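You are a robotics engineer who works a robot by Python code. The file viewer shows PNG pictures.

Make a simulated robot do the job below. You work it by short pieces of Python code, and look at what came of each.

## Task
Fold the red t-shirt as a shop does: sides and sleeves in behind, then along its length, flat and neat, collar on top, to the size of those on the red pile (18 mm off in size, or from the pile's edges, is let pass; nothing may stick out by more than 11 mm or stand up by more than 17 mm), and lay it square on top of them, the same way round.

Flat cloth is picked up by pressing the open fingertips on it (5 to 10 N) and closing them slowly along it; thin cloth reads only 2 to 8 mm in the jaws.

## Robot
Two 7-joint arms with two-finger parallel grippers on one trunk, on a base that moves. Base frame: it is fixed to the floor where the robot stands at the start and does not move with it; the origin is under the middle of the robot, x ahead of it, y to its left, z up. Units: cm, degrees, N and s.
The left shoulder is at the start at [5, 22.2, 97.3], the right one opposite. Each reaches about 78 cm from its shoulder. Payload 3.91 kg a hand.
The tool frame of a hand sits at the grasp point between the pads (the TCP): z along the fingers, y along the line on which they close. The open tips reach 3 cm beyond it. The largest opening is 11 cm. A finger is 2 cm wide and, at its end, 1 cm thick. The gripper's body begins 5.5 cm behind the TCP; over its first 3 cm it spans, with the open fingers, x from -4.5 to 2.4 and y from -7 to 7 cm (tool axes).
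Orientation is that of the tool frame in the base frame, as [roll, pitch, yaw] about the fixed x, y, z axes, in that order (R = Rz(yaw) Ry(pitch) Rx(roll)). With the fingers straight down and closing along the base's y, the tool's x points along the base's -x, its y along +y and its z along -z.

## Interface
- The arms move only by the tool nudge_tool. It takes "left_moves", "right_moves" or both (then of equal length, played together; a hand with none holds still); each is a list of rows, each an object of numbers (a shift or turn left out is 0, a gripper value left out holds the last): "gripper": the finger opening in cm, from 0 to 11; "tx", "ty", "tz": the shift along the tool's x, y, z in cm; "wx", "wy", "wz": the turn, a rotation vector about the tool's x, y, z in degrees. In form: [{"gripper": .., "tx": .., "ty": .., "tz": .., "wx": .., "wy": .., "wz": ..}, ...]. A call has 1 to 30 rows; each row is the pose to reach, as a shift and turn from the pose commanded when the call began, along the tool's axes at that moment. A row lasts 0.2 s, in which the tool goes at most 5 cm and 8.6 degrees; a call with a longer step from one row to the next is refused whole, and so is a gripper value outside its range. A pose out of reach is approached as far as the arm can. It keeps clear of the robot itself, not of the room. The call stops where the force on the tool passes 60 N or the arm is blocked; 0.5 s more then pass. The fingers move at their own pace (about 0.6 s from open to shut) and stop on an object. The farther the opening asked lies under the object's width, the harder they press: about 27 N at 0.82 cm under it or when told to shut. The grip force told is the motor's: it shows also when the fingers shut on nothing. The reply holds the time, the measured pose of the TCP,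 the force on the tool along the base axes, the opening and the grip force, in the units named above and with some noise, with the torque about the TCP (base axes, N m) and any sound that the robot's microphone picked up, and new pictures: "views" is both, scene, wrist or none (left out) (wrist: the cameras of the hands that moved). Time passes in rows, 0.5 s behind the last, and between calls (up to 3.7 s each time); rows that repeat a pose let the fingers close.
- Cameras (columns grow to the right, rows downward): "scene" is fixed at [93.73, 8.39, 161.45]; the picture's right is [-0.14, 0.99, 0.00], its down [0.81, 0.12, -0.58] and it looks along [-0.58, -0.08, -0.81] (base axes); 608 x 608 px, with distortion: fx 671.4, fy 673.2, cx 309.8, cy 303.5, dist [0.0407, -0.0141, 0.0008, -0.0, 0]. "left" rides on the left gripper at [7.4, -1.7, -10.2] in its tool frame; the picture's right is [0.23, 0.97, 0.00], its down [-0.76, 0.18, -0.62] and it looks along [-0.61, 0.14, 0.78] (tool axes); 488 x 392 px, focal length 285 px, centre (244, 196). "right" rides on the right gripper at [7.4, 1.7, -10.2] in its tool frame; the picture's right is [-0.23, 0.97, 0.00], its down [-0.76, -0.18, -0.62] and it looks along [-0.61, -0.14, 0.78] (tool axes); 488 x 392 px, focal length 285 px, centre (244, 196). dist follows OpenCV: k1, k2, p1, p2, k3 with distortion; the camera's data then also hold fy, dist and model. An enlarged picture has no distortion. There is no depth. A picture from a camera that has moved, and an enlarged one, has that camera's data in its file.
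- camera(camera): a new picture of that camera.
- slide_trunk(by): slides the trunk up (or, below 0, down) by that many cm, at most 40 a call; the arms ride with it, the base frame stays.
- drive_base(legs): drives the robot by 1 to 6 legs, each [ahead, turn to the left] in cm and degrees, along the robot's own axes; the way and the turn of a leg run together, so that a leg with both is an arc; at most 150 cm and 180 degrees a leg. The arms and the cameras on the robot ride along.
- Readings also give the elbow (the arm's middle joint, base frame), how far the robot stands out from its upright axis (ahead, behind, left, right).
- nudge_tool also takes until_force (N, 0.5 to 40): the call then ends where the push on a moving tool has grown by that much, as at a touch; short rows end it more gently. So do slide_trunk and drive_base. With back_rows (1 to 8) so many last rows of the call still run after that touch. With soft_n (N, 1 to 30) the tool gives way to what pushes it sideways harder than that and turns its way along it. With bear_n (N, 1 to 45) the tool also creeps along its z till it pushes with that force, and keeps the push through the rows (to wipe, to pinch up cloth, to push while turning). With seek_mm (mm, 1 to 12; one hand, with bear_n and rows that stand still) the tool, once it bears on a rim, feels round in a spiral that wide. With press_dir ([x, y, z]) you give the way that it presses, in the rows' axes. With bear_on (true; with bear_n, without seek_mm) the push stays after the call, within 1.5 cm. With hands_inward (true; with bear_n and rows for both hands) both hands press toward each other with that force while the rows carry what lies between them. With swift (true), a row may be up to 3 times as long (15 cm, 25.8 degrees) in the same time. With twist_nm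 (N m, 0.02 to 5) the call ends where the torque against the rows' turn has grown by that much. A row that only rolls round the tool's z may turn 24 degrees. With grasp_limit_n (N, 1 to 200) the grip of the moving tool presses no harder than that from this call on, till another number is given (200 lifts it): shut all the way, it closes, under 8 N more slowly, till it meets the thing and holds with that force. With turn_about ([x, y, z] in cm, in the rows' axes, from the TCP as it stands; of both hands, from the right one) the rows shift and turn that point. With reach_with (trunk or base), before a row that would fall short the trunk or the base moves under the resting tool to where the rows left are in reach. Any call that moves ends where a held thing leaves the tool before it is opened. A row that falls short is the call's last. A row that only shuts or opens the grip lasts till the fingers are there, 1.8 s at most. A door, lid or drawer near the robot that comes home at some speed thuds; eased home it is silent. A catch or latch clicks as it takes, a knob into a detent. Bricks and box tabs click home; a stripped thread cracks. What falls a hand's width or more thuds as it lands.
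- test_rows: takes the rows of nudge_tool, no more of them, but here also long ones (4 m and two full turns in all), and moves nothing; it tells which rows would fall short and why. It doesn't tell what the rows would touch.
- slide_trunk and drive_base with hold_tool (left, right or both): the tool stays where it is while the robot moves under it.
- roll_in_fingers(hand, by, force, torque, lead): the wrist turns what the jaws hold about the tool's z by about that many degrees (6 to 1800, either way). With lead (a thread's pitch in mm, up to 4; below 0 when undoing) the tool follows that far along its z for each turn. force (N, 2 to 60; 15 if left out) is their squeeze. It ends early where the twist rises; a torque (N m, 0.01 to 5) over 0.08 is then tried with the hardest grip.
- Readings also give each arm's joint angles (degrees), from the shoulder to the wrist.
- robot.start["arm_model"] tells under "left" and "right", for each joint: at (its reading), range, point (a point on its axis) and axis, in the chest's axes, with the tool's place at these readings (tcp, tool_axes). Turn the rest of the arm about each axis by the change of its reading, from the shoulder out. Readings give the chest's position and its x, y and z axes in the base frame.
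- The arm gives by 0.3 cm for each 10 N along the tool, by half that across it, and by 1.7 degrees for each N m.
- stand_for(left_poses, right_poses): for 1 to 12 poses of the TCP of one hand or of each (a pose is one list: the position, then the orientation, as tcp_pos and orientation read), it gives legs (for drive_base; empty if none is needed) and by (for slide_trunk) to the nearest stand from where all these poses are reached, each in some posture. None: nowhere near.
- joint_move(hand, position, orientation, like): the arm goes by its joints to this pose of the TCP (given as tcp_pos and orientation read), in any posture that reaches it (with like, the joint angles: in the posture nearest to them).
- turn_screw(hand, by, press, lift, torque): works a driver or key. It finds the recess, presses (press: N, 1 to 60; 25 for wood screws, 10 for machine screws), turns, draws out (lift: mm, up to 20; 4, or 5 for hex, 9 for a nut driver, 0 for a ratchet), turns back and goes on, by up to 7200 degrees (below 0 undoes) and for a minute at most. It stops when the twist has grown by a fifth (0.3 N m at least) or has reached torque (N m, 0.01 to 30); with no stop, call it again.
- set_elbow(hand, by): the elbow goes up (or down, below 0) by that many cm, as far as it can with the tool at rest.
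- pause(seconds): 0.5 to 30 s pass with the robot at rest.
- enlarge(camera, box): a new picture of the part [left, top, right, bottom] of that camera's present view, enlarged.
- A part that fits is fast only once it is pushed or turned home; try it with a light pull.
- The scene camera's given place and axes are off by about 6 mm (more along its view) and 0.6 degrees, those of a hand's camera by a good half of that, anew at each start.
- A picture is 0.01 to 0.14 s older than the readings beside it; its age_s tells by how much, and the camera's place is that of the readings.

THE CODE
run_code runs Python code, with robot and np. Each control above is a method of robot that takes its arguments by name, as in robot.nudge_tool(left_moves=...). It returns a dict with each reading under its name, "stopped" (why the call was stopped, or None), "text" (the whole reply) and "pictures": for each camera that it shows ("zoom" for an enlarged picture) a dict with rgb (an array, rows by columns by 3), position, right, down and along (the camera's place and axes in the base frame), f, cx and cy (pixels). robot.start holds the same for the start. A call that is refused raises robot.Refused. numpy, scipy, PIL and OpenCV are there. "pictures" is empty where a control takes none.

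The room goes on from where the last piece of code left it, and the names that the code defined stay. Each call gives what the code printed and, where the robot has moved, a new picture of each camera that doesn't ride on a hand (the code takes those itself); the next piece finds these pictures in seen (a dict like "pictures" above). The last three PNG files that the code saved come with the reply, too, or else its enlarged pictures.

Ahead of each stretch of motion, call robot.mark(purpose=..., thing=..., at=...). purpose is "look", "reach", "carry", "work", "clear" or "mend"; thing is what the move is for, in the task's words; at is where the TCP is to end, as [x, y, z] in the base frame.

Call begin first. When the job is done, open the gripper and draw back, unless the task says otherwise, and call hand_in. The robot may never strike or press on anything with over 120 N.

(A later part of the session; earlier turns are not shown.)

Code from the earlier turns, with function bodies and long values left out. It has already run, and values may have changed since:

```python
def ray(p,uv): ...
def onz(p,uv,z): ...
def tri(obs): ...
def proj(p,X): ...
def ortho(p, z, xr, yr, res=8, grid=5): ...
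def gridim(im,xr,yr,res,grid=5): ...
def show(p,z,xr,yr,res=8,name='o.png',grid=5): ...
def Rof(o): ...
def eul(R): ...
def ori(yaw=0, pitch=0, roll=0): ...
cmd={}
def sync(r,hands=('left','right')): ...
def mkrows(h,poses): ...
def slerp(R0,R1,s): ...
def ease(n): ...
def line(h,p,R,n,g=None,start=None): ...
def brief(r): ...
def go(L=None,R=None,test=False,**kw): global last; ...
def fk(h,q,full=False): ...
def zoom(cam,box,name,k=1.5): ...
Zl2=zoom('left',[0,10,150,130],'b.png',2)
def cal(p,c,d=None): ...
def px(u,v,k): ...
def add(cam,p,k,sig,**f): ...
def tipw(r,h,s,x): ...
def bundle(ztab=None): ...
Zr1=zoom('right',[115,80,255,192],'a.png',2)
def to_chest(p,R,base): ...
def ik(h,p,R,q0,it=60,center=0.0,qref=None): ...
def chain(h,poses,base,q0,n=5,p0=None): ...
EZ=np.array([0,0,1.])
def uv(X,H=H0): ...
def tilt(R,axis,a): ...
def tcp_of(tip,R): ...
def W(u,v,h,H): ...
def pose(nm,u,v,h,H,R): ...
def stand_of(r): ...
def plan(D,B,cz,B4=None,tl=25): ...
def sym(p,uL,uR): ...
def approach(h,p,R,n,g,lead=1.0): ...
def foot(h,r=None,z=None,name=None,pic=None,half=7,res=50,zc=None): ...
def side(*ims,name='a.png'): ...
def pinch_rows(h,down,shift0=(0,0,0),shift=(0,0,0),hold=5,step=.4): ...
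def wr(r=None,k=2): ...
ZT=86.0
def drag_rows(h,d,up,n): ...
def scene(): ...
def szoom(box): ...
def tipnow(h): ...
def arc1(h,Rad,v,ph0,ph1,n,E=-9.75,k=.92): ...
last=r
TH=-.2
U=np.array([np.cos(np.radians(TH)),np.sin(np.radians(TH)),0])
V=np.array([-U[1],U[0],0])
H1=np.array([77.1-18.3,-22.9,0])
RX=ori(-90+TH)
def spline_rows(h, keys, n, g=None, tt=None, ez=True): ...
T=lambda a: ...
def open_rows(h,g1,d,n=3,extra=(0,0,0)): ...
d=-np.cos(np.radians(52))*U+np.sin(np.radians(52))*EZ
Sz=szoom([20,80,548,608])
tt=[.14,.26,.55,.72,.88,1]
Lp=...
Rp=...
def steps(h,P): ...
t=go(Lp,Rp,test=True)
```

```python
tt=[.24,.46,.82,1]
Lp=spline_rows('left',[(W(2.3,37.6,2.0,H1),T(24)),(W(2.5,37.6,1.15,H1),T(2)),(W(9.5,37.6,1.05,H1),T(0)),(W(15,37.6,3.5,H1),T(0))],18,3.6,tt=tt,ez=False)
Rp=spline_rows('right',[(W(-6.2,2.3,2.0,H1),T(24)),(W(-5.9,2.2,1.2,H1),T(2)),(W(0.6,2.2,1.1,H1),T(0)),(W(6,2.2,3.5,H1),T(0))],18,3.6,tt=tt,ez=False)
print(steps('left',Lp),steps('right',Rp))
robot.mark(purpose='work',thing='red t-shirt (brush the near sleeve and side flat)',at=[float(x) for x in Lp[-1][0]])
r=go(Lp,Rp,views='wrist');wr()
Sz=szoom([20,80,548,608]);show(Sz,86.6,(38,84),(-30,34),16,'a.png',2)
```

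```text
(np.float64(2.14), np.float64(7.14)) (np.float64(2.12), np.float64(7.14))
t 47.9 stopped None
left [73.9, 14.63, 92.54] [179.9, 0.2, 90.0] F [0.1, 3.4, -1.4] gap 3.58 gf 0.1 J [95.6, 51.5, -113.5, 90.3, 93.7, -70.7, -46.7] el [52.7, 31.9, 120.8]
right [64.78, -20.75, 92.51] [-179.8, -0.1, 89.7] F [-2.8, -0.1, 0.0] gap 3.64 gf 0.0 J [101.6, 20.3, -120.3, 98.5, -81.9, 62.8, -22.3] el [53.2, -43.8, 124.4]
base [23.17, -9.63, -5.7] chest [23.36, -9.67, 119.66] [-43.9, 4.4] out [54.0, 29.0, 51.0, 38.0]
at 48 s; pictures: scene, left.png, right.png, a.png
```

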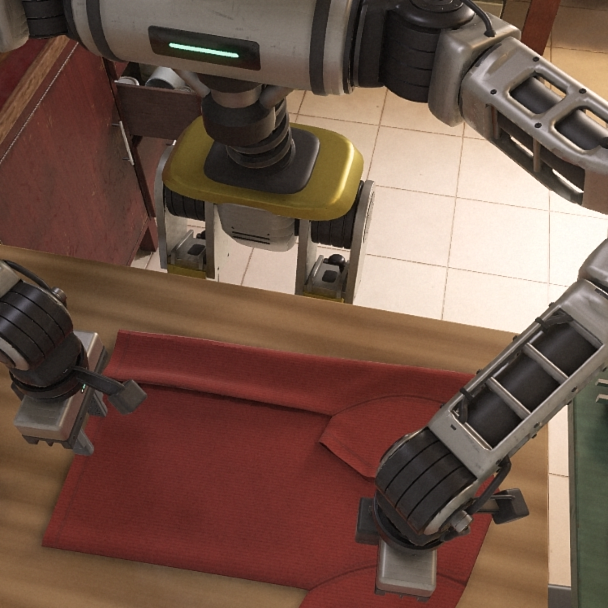

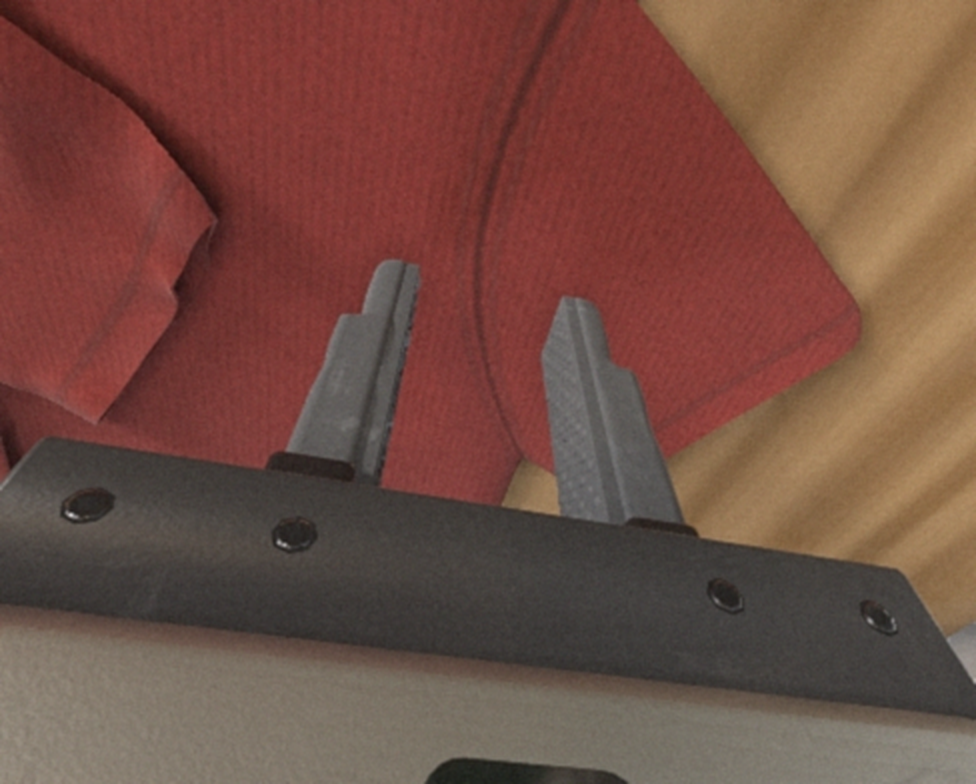

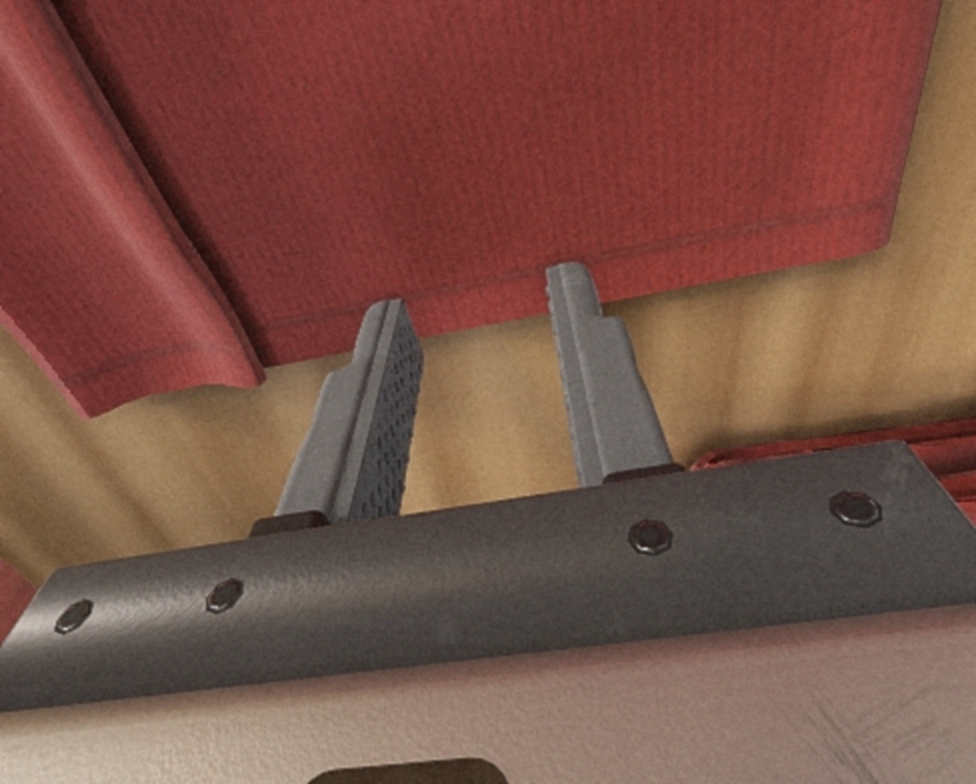

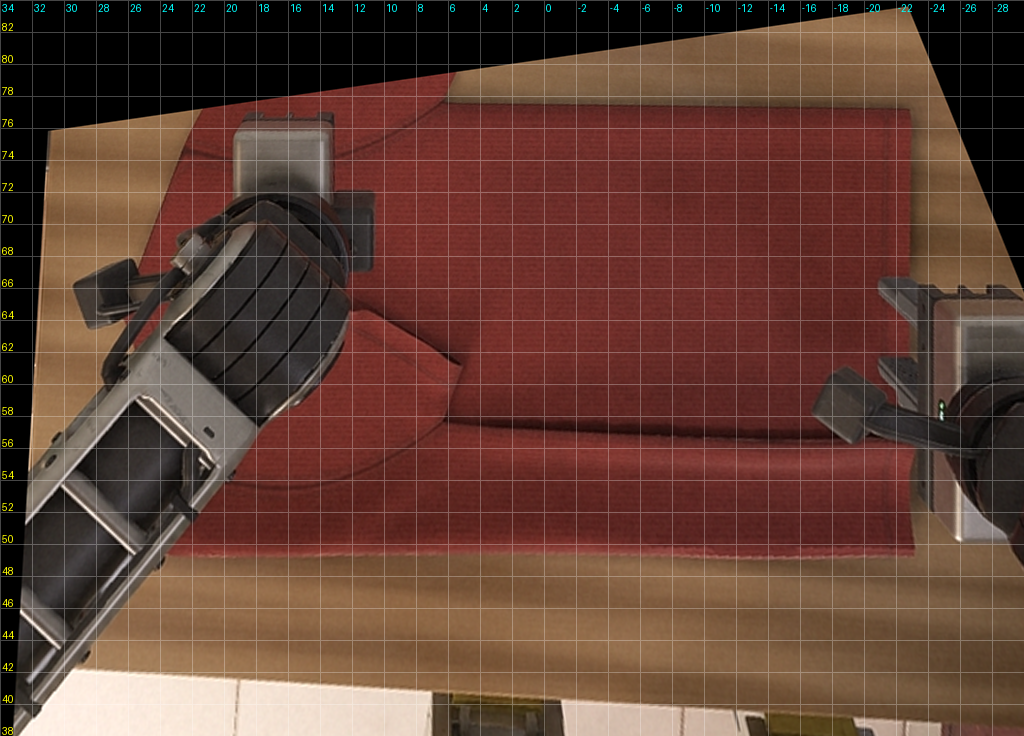

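```python
l=cal(last['pictures']['left'],'left');rr=cal(last['pictures']['right'],'right')
print('near tip',uv(onz(l,px(217,220,2),86.9),H1),'far tip',uv(onz(l,px(862,322,2),86.4),H1),'armF',uv(onz(l,px(523,457,2),86.3),H1))
print('hemF',uv(onz(rr,px(889,242,2),86.3),H1),'flap corner',uv(onz(rr,px(265,381,2),86.8),H1),'fold',uv(onz(rr,px(90,417,2),86.5),H1))
print(tri([(rr,px(265,381,2)),(Sz,proj(Sz,[56.4,-22.7,86.6])[0])]),tri([(rr,px(90,417,2)),(Sz,proj(Sz,[49.3,-23.1,86.6])[0])]),tri([(rr,px(889,242,2)),(Sz,proj(Sz,[77.2,-22.8,86.6])[0])]))
show(l,86.4,(60,92),(0,28),25,'a.png',2)
```

```text
near tip [ 7.08874521 37.25447592] far tip [27.74090926 38.24864663] armF [18.40244125 29.37520442]
hemF [17.98076018  0.0243228 ] flap corner [-2.47409033 -0.27915948] fold [-9.86544746 -0.55706314]
(array([ 57.66, -21.76,  88.95]), [0.1, 0.1]) (array([ 49.66, -22.92,  87.17]), [0.07, 0.07]) (array([ 77.03, -23.13,  85.89]), [0.04, 0.04])
at 48 s; pictures: a.png
```

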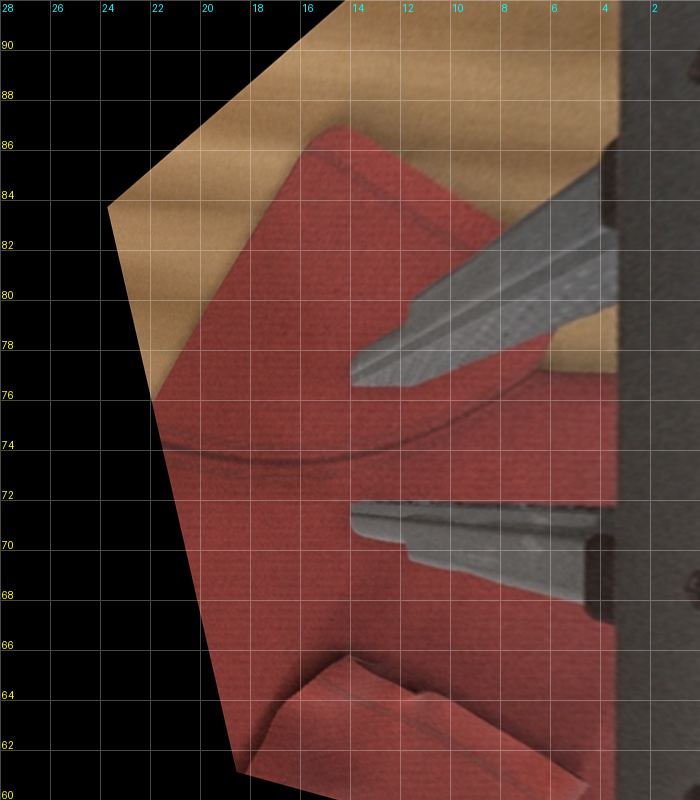

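```python
za=cal(zoom('right',[10,100,170,228],'a.png',2),'right');zb=cal(zoom('scene',[90,310,200,420],'b.png'),'scene');zc=cal(zoom('left',[0,40,200,230],'c.png',2),'left')
```

```text
at 48 s; pictures: a.png, b.png, c.png
```

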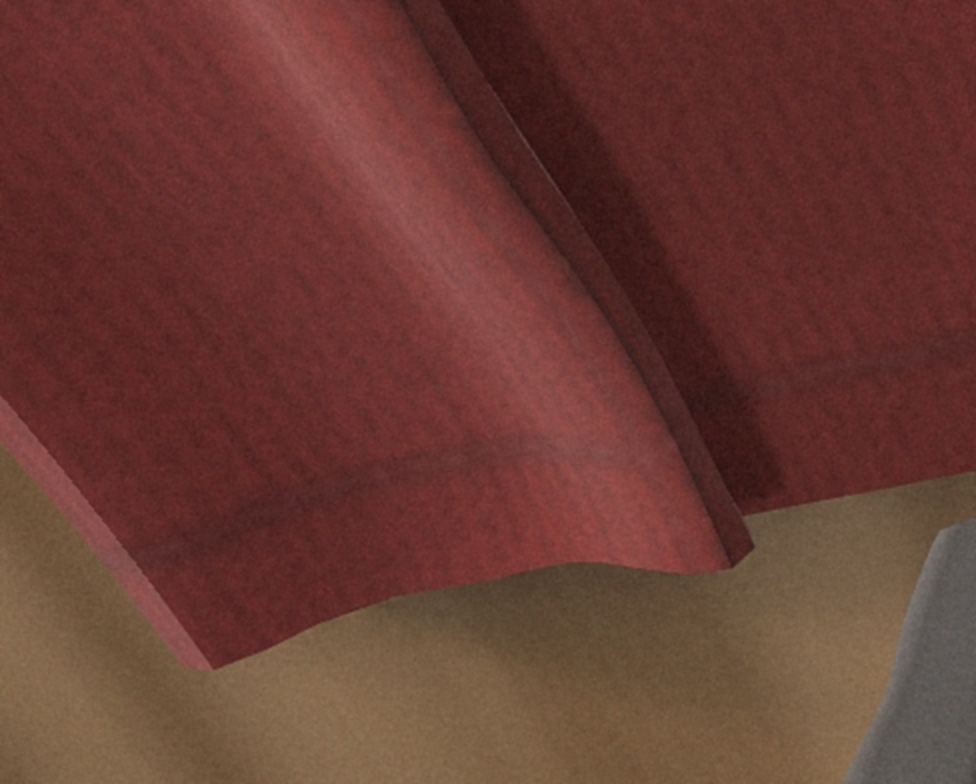

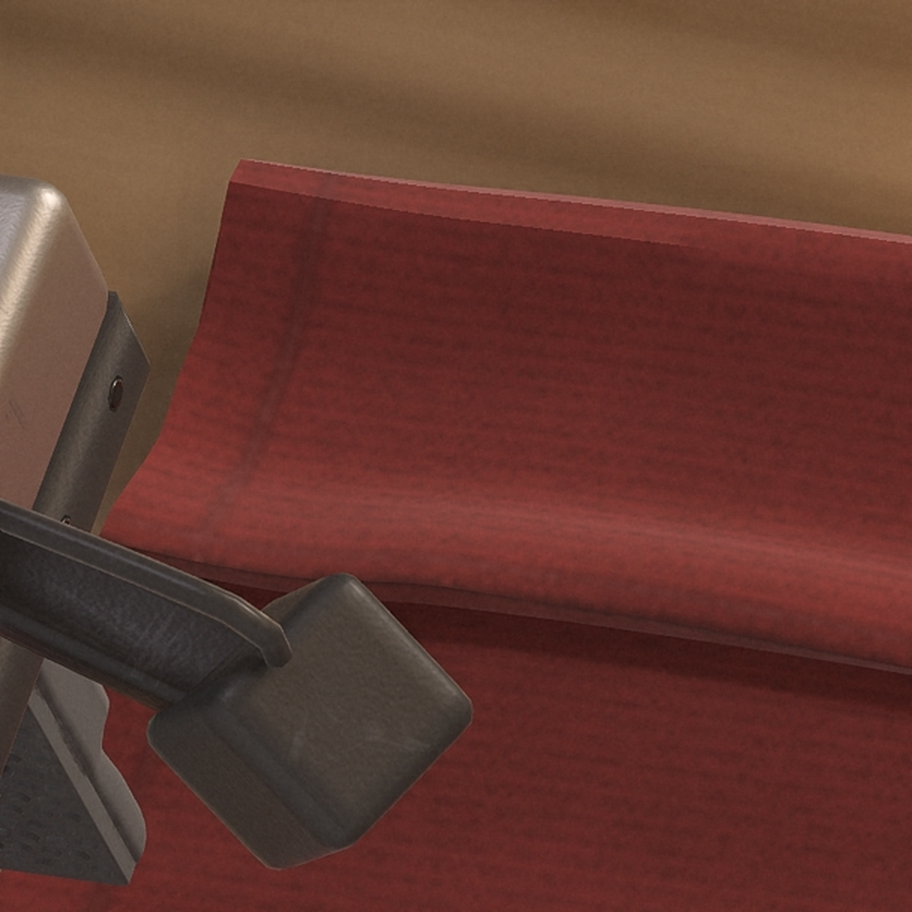

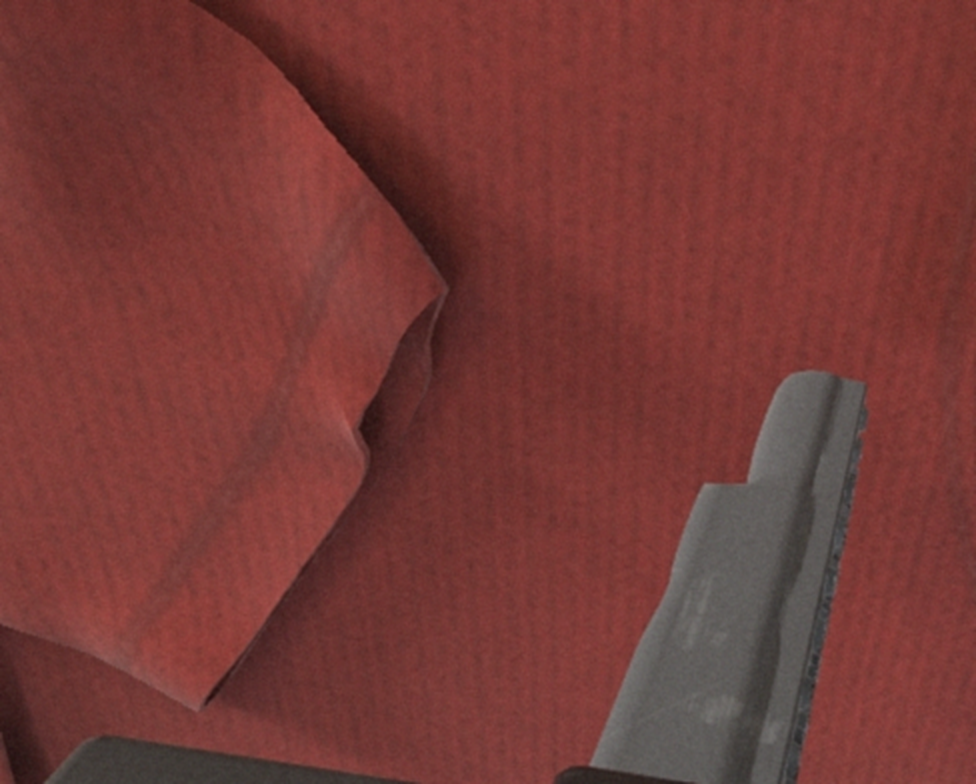

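```python
Lp=spline_rows('left',[(W(21.5,37.6,3.2,H1),RX),(W(25.5,37.6,1.5,H1),RX)],6,3.2)
Rp=spline_rows('right',[(W(12.3,2.3,3.2,H1),RX),(W(16.05,2.3,1.5,H1),RX)],6,3.2)
t=go(Lp,Rp,test=True)
if 'every row' in t['text']:
    robot.mark(purpose='reach',thing='red t-shirt (far sleeve and hem corner)',at=[float(x) for x in Lp[-1][0]])
    r=go(Lp,Rp,views='wrist');side(foot('left'),foot('right'))
```

```text
every row is in reach
t 49.6 stopped None
left [84.43, 14.64, 90.51] [-180.0, 0.2, 90.0] F [0.3, 0.7, -0.4] gap 3.19 gf 0.0 J [87.2, 31.8, -109.5, 49.6, 102.3, -72.5, -67.9] el [58.1, 23.3, 117.7]
right [74.82, -20.63, 90.46] [-179.8, -0.1, 89.7] F [-1.0, -2.0, 0.6] gap 3.24 gf 0.1 J [92.6, 10.3, -116.6, 66.4, -76.1, 67.4, -43.0] el [55.2, -38.9, 120.1]
base [23.17, -9.63, -5.7] chest [23.36, -9.66, 119.66] [-43.9, 4.4] out [64.0, 29.0, 43.0, 33.0]
at 50 s; pictures: scene, a.png
```

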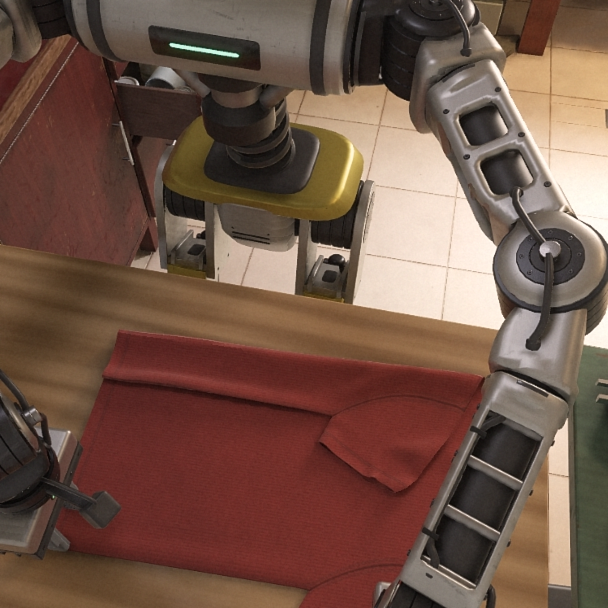

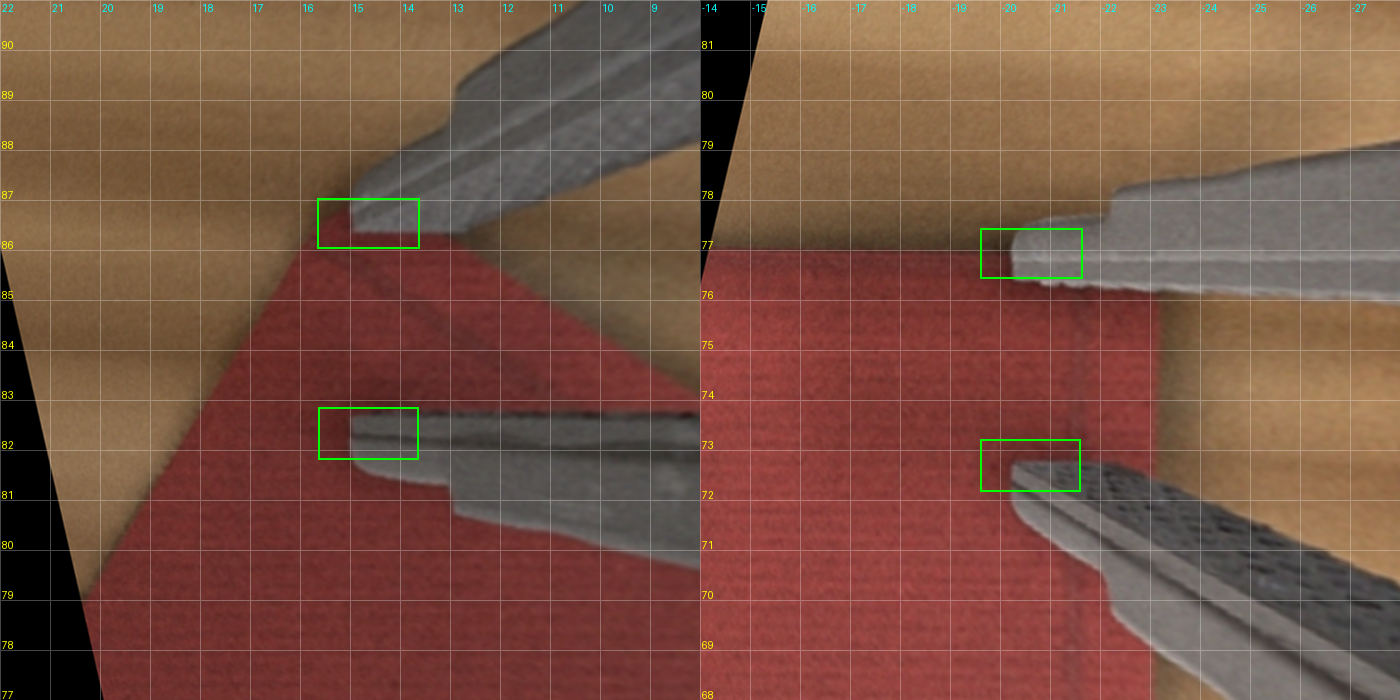

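```python
robot.mark(purpose='reach',thing='red t-shirt (far sleeve and hem corner)',at=[float(x) for x in cmd['left'][0]-1.3*EZ-1.4*U])
r=go(pinch_rows('left',.9,shift0=-.1*U,shift=-1.45*U,hold=4,step=.4),pinch_rows('right',.9,shift=-1.45*U,hold=4,step=.4),bear_n=7,views='wrist');wr()
Sz=szoom([20,80,548,608]);show(Sz,86.6,(38,84),(-30,34),16,'a.png',2)
```

```text
t 52.8 stopped None
left [83.02, 14.57, 89.17] [179.6, 0.3, 90.0] F [4.1, 1.8, 7.2] gap 0.38 gf 8.7 J [86.3, 34.7, -109.4, 55.5, 100.1, -70.2, -64.6] el [57.5, 24.6, 117.3]
right [73.46, -20.62, 89.22] [179.9, -0.1, 89.7] F [2.1, 0.6, 5.6] gap 0.41 gf 17.6 J [92.1, 11.5, -117.6, 70.3, -78.1, 65.3, -39.9] el [55.0, -39.5, 119.8]
base [23.17, -9.63, -5.7] chest [23.27, -9.7, 119.67] [-43.9, 4.4] out [63.0, 29.0, 44.0, 34.0]
at 53 s; pictures: scene, left.png, right.png, a.png
```

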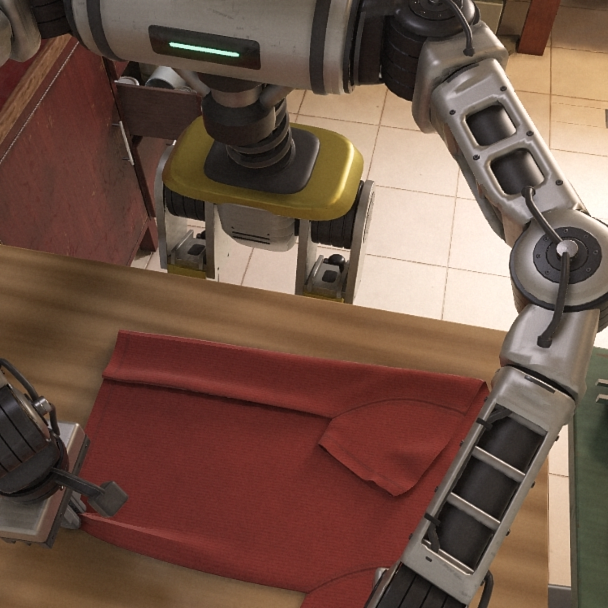

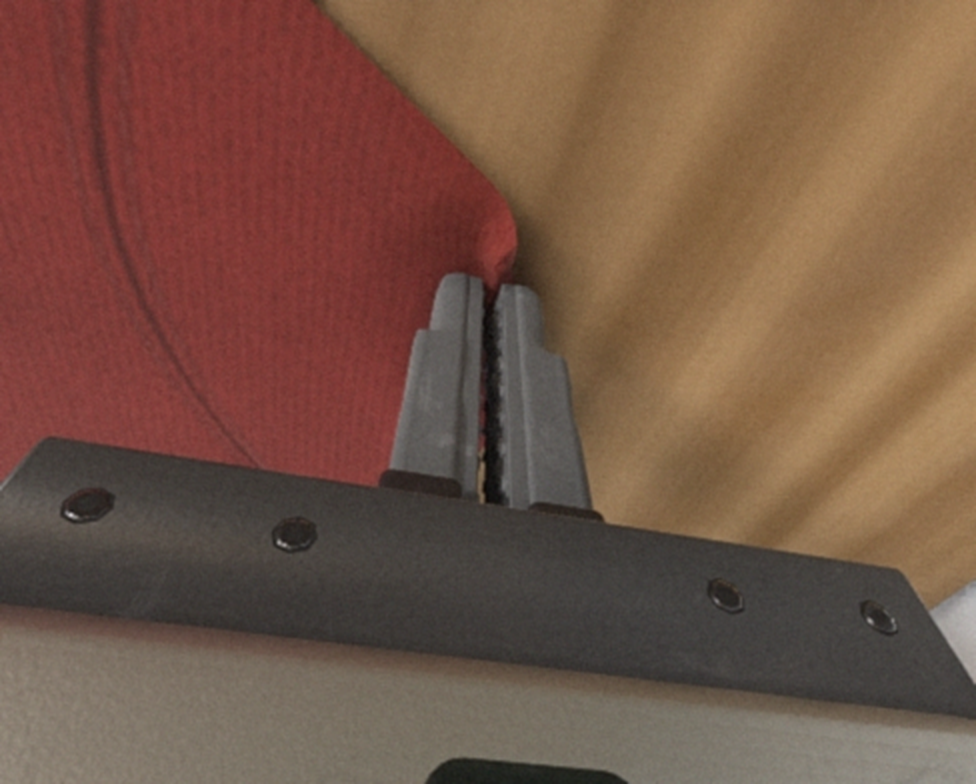

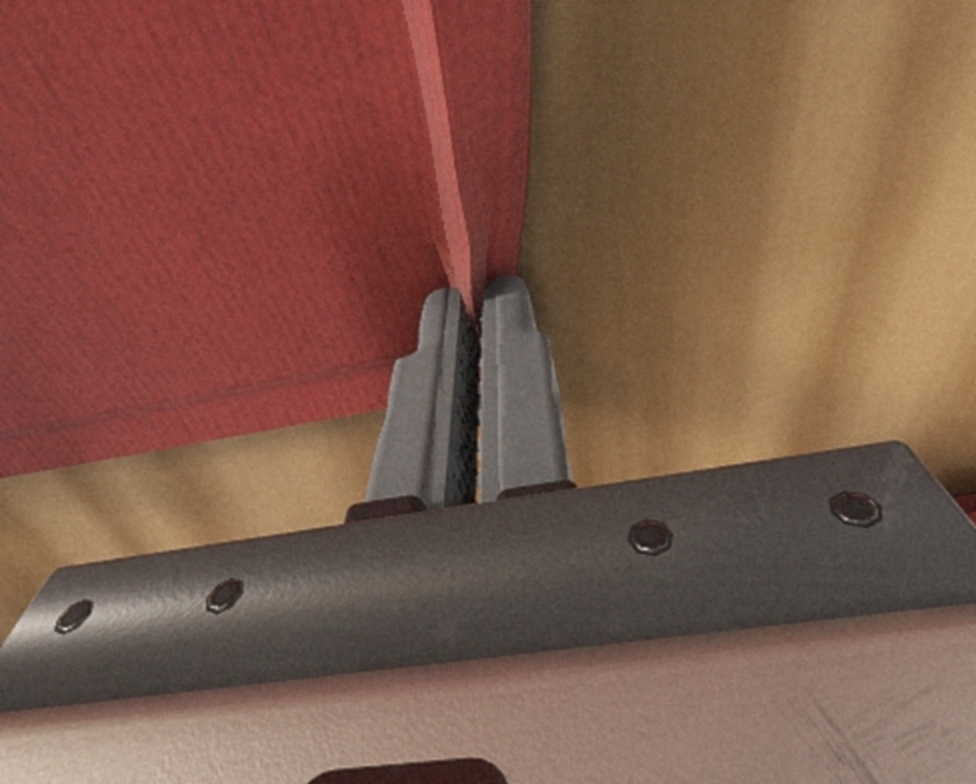

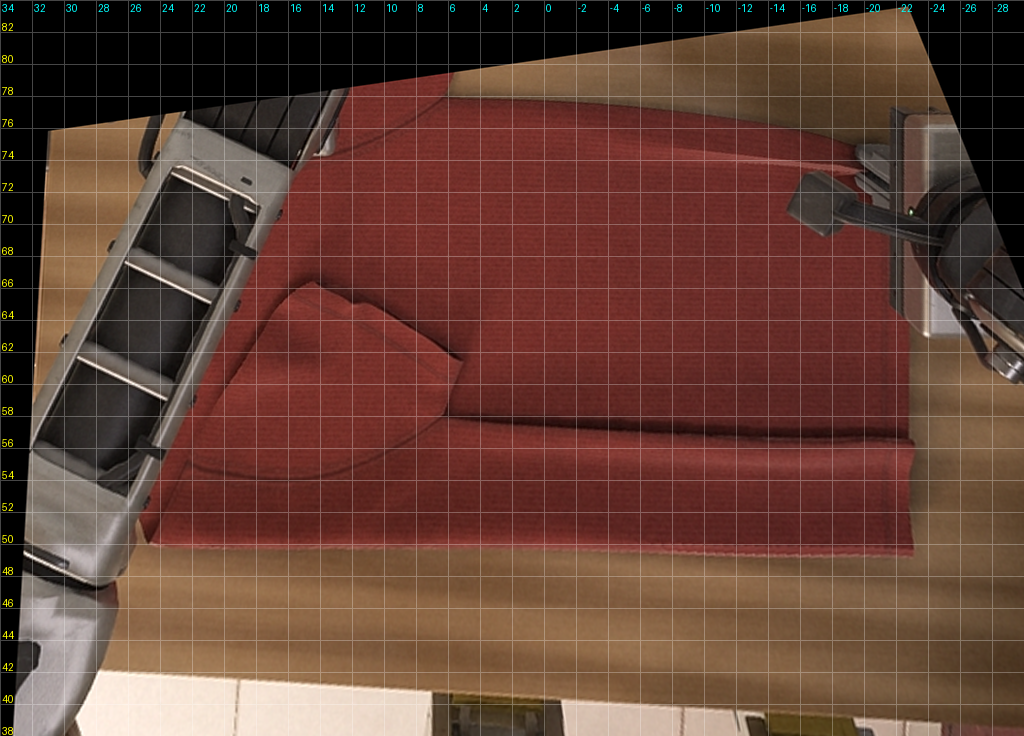

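```python
def frame(th,h):
    global TH,U,V,H1,RX
    TH=th;U=np.array([np.cos(np.radians(TH)),np.sin(np.radians(TH)),0]);V=np.array([-U[1],U[0],0]);H1=np.array([*h,0.]);RX=ori(-90+TH)
frame(-.8,(58.85,-22.9))
for h in('left','right'): print(uv(tipnow(h),H1),tipnow(h)[2]-ZT)
vl,vr=uv(tipnow('left'),H1)[1],uv(tipnow('right'),H1)[1]
tt=[.14,.29,.46,.68,.86,1]
Lp=spline_rows('left',[(W(u,vl,hh,H1),T(-a)) for u,hh,a in((22,3.5,4),(18.3,6.8,16),(12.5,7.7,30),(4.5,6.6,44),(-.7,4.6,49),(-3.2,2.3,50))],20,0,tt=tt)
Rp=spline_rows('right',[(W(u,vr,hh,H1),T(-a)) for u,hh,a in((14.3,1.3,4),(13.6,2.6,15),(12.6,3.3,29),(10.6,3.6,43),(7.9,3.1,50),(5.85,1.7,52))],20,0,tt=tt)
print(steps('left',Lp),steps('right',Rp))
t=go(Lp,Rp,test=True)
if 'every row' in t['text']:
    robot.mark(purpose='work',thing='red t-shirt (fold the far side and sleeve in)',at=[float(x) for x in Lp[-1][0]])
    r=go(Lp,Rp,views='wrist');wr()
    Sz=szoom([20,80,548,608]);show(Sz,86.6,(38,84),(-30,34),16,'a.png',2)
```

```text
[23.66564216 37.78839992] 0.1701142301393901
[14.5819322   2.48904668] 0.22000913851331916
(np.float64(2.64), np.float64(5.22)) (np.float64(0.99), np.float64(5.26))
left hand would fall short: row 13, 14, 15, 16, 17, 18, 19, 20 (row 13: joint 4 at its end (1 is at the shoulder); short by 0.9 cm and 1.0 degrees; the last pose is in reach with the trunk moved by -40.0 cm; with reach_with the robot looks for a place from which the rows are in reach)
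at 53 s; pictures: scene
```

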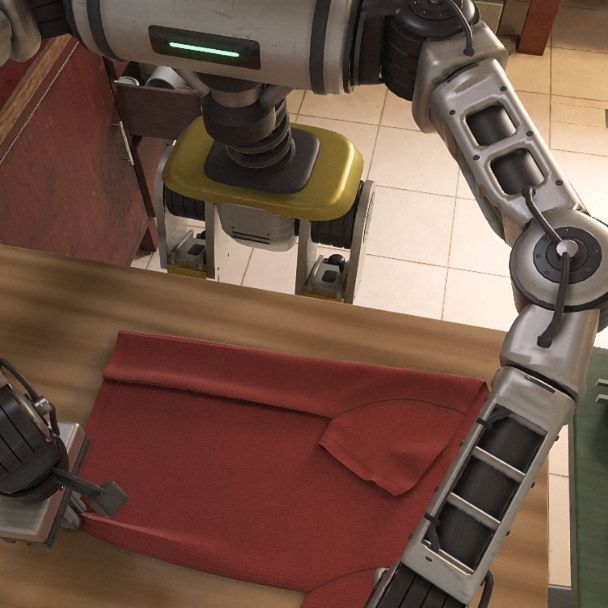

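```python
def TL(a,lean): return tilt(tilt(RX,U,-lean),V,a)
for lean,am in ((15,50),(20,50),(25,50),(30,50),(25,40)):
    Lp=spline_rows('left',[(W(u,vl,hh,H1),TL(-a*am/50,lean*k)) for u,hh,a,k in((22,3.5,4,0),(18.3,6.8,14,.1),(12.5,7.7,27,.45),(4.5,6.6,40,.9),(-.7,4.6,47,1),(-3.2,2.4,50,1))],20,0,tt=tt)
    w=Lp[-1][0]-Lp[-1][1].apply([0,0,19]);print(lean,am,steps('left',Lp),w.round(1));go(Lp,Rp,test=True)
```

```text
15 50 (np.float64(2.62), np.float64(5.39)) [ 40.   20.9 102.1]
left hand would fall short: row 15, 16, 17, 18, 19 (row 15: joint 4 at its end (1 is at the shoulder); short by 0.6 cm and 1.0 degrees; another posture of the arm reaches the last pose; with reach_with the robot looks for a place from which the rows are in reach)
20 50 (np.float64(2.61), np.float64(5.75)) [ 40.4  22.7 101.7]
every row is in reach
25 50 (np.float64(2.6), np.float64(6.17)) [ 41.   24.4 101.2]
every row is in reach
30 50 (np.float64(2.59), np.float64(6.66)) [ 41.7  26.1 100.6]
every row is in reach
25 40 (np.float64(2.58), np.float64(5.43)) [ 43.5  24.4 103.7]
every row is in reach
at 53 s; pictures: scene
```

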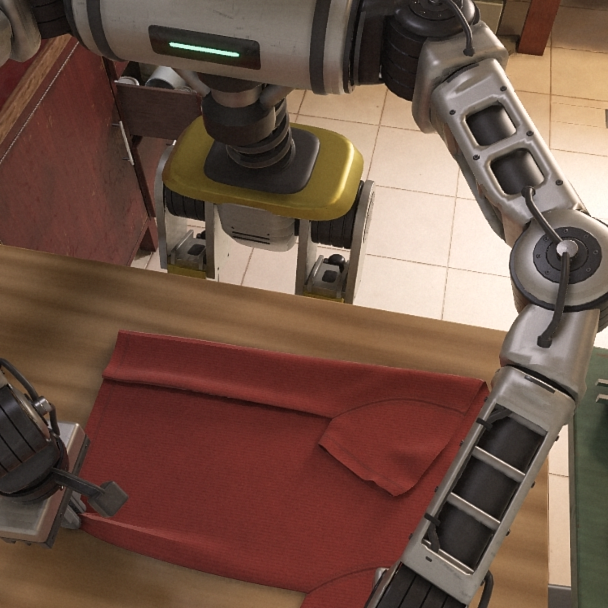

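```python
lean,am=22,47
Lp=spline_rows('left',[(W(u,vl,hh,H1),TL(-a*am/50,lean*k)) for u,hh,a,k in((22,3.5,4,0),(18.3,6.8,14,.1),(12.5,7.7,27,.45),(4.5,6.6,40,.9),(-.7,4.6,47,1),(-3.2,2.4,50,1))],20,0,tt=tt)
t=go(Lp,Rp,test=True)
if 'every row' in t['text']:
    robot.mark(purpose='work',thing='red t-shirt (fold the far side and sleeve in)',at=[float(x) for x in Lp[-1][0]])
    r=go(Lp,Rp,views='wrist');wr()
    Sz=szoom([20,80,548,608]);show(Sz,86.6,(38,84),(-30,34),16,'a.png',2)
```

```text
every row is in reach
t 57.3 stopped None
left [54.01, 16.17, 90.1] [131.2, 14.6, 72.8] F [2.0, 0.7, -0.6] gap 0.34 gf 7.4 J [93.2, 110.5, -145.6, 140.7, -7.7, -19.2, -8.0] el [24.3, 41.0, 117.5]
right [62.32, -20.54, 89.29] [128.2, 0.3, 89.4] F [0.3, -0.7, 1.0] gap 0.4 gf 17.1 J [94.4, 12.5, -138.6, 124.6, -163.7, 81.9, 45.8] el [54.8, -40.4, 120.4]
base [23.17, -9.63, -5.7] chest [23.36, -9.68, 119.7] [-43.9, 4.4] out [43.0, 29.0, 58.0, 34.0]
at 57 s; pictures: scene, left.png, right.png, a.png
```

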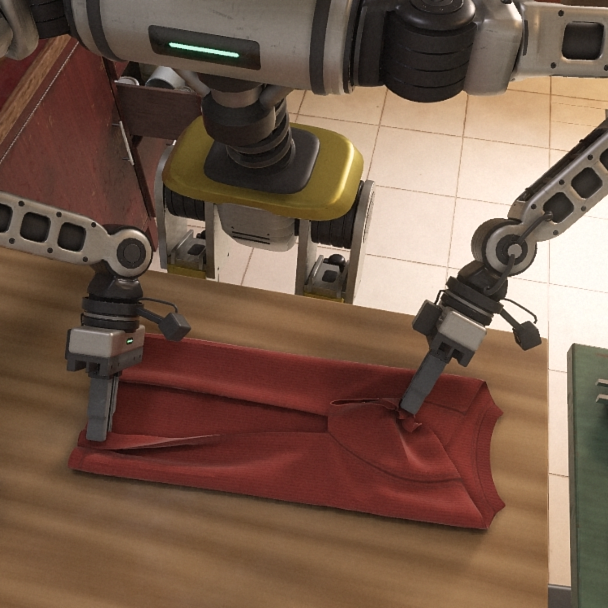

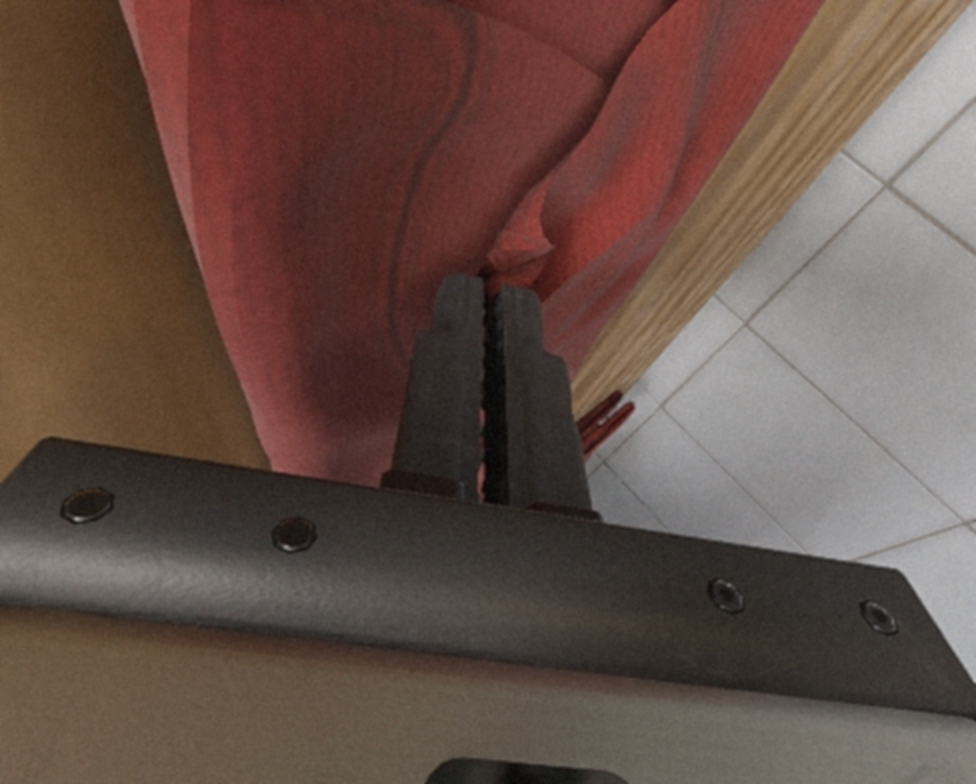

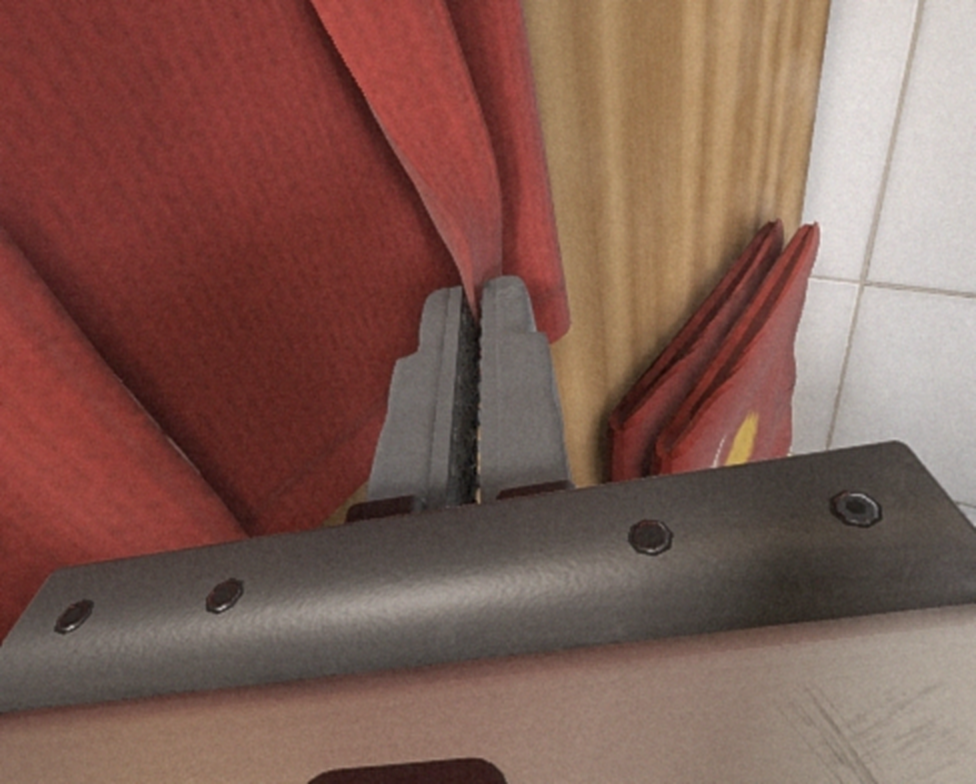

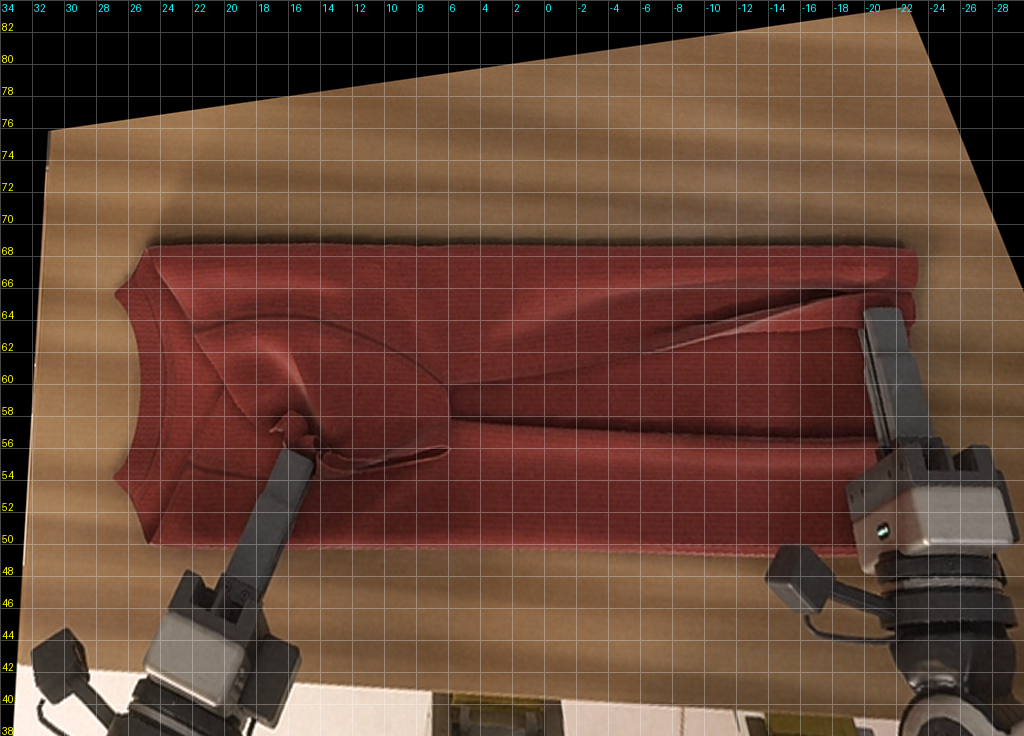

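```python
Zp2=cal(zoom('right',[285,95,435,245],'a.png',2),'right')
ZR1=cal(Zr1,'right');ZL2=cal(Zl2,'left')
print({k:np.round(v,2) for k,v in Zp2.items() if k!='rgb'})
```

```text
{'position': array([ 55.66, -12.83,  96.93]), 'right': array([ 0.6 , -0.23,  0.77]), 'down': array([-0.61, -0.75,  0.25]), 'along': array([ 0.52, -0.62, -0.59]), 'f': np.float64(745.3), 'cx': np.float64(-59.1), 'cy': np.float64(263.9), 'age_s': np.float64(0.03)}
at 57 s; pictures: a.png
```

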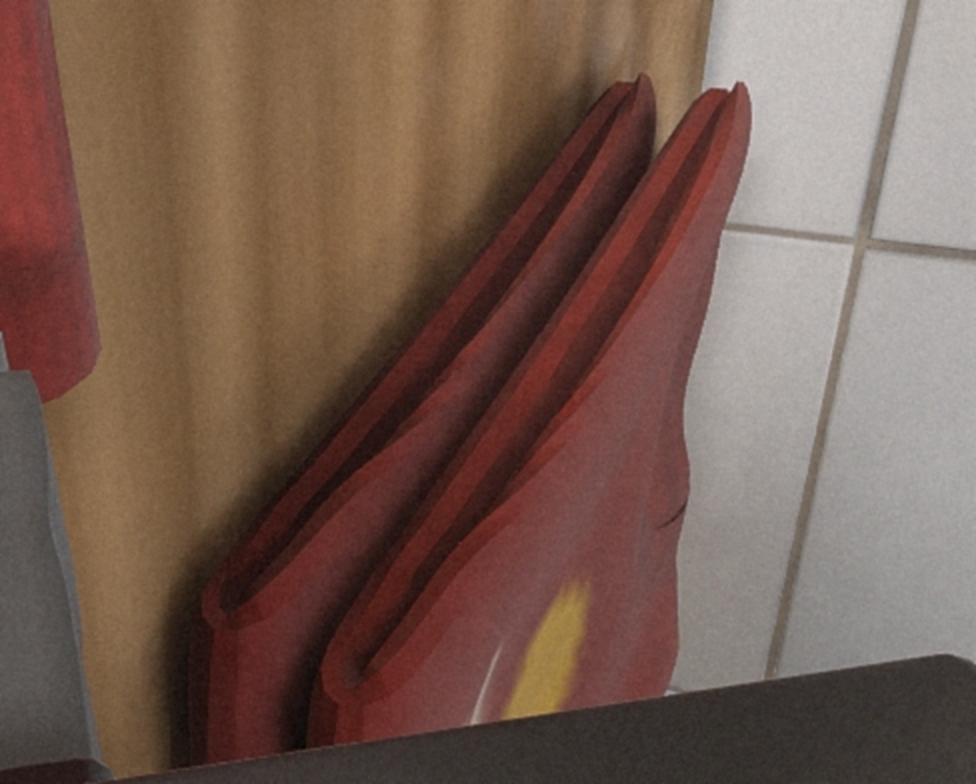

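```python
print('top far-left',tri([(Zp2,px(742,84,2)),(ZL2,px(192,712,2)),(ZR1,px(897,597,2))]))
print('bot far-left',tri([(Zp2,px(643,75,2)),(ZL2,px(219,668,2)),(ZR1,px(897,548,2))]))
print('top near-left',tri([(Zp2,px(335,690,2)),(ZR1,px(700,176,2))]),'bot near-left',tri([(Zp2,px(212,615,2)),(ZR1,px(728,102,2))]))
print('top near-left upper',tri([(Zp2,px(385,690,2)),(ZR1,px(718,212,2))]))
print('stripe end',tri([(Zp2,px(501,643,2)),(ZR1,px(660,335,2))]),'sun',tri([(Zp2,px(582,583,2)),(ZR1,px(570,503,2))]))
def Ropen(h): 
    y=cmd[h][1].apply([0,1,0]);return y if y[2]>0 else -y
robot.mark(purpose='clear',thing='red t-shirt (let go of the far side)',at=[float(x) for x in cmd['left'][0]+1.4*Ropen('left')])
Lp=open_rows('left',3.2,Ropen('left'),3);Rp=open_rows('right',3.2,Ropen('right'),3)
t=go(Lp,Rp,test=True)
r=go(Lp,Rp,views='wrist');wr()
Sz=szoom([20,80,548,608]);show(Sz,86.6,(42,74),(-28,30),18,'a.png',2)
```

```text
top far-left (array([ 92.33, -30.83,  89.2 ]), [0.33, 0.19, 0.24])
bot far-left (array([ 92.29, -30.7 ,  87.14]), [0.4, 0.12, 0.31])
top near-left (array([ 71.41, -31.66,  88.93]), [0.16, 0.16]) bot near-left (array([ 71.24, -30.69,  86.81]), [0.1, 0.1])
top near-left upper (array([ 71.69, -31.4 ,  89.82]), [0.32, 0.32])
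stripe end (array([ 75.87, -34.23,  89.99]), [0.13, 0.13]) sun (array([ 83.63, -39.69,  89.1 ]), [0.11, 0.11])
every row is in reach
t 58.3 stopped None
left [54.98, 16.16, 91.07] [131.3, 14.5, 72.8] F [-0.6, 2.7, -1.8] gap 3.24 gf 0.0 J [87.3, 107.7, -137.9, 141.2, -7.2, -20.1, -4.5] el [25.7, 41.3, 118.6]
right [63.13, -20.55, 90.31] [128.4, 0.2, 89.4] F [-1.0, 0.7, -0.7] gap 3.2 gf 0.1 J [96.2, 13.4, -137.6, 124.7, -162.1, 80.2, 44.5] el [54.6, -40.8, 121.4]
base [23.17, -9.63, -5.7] chest [23.37, -9.67, 119.73] [-43.9, 4.4] out [45.0, 29.0, 58.0, 34.0]
at 59 s; pictures: scene, left.png, right.png, a.png
```

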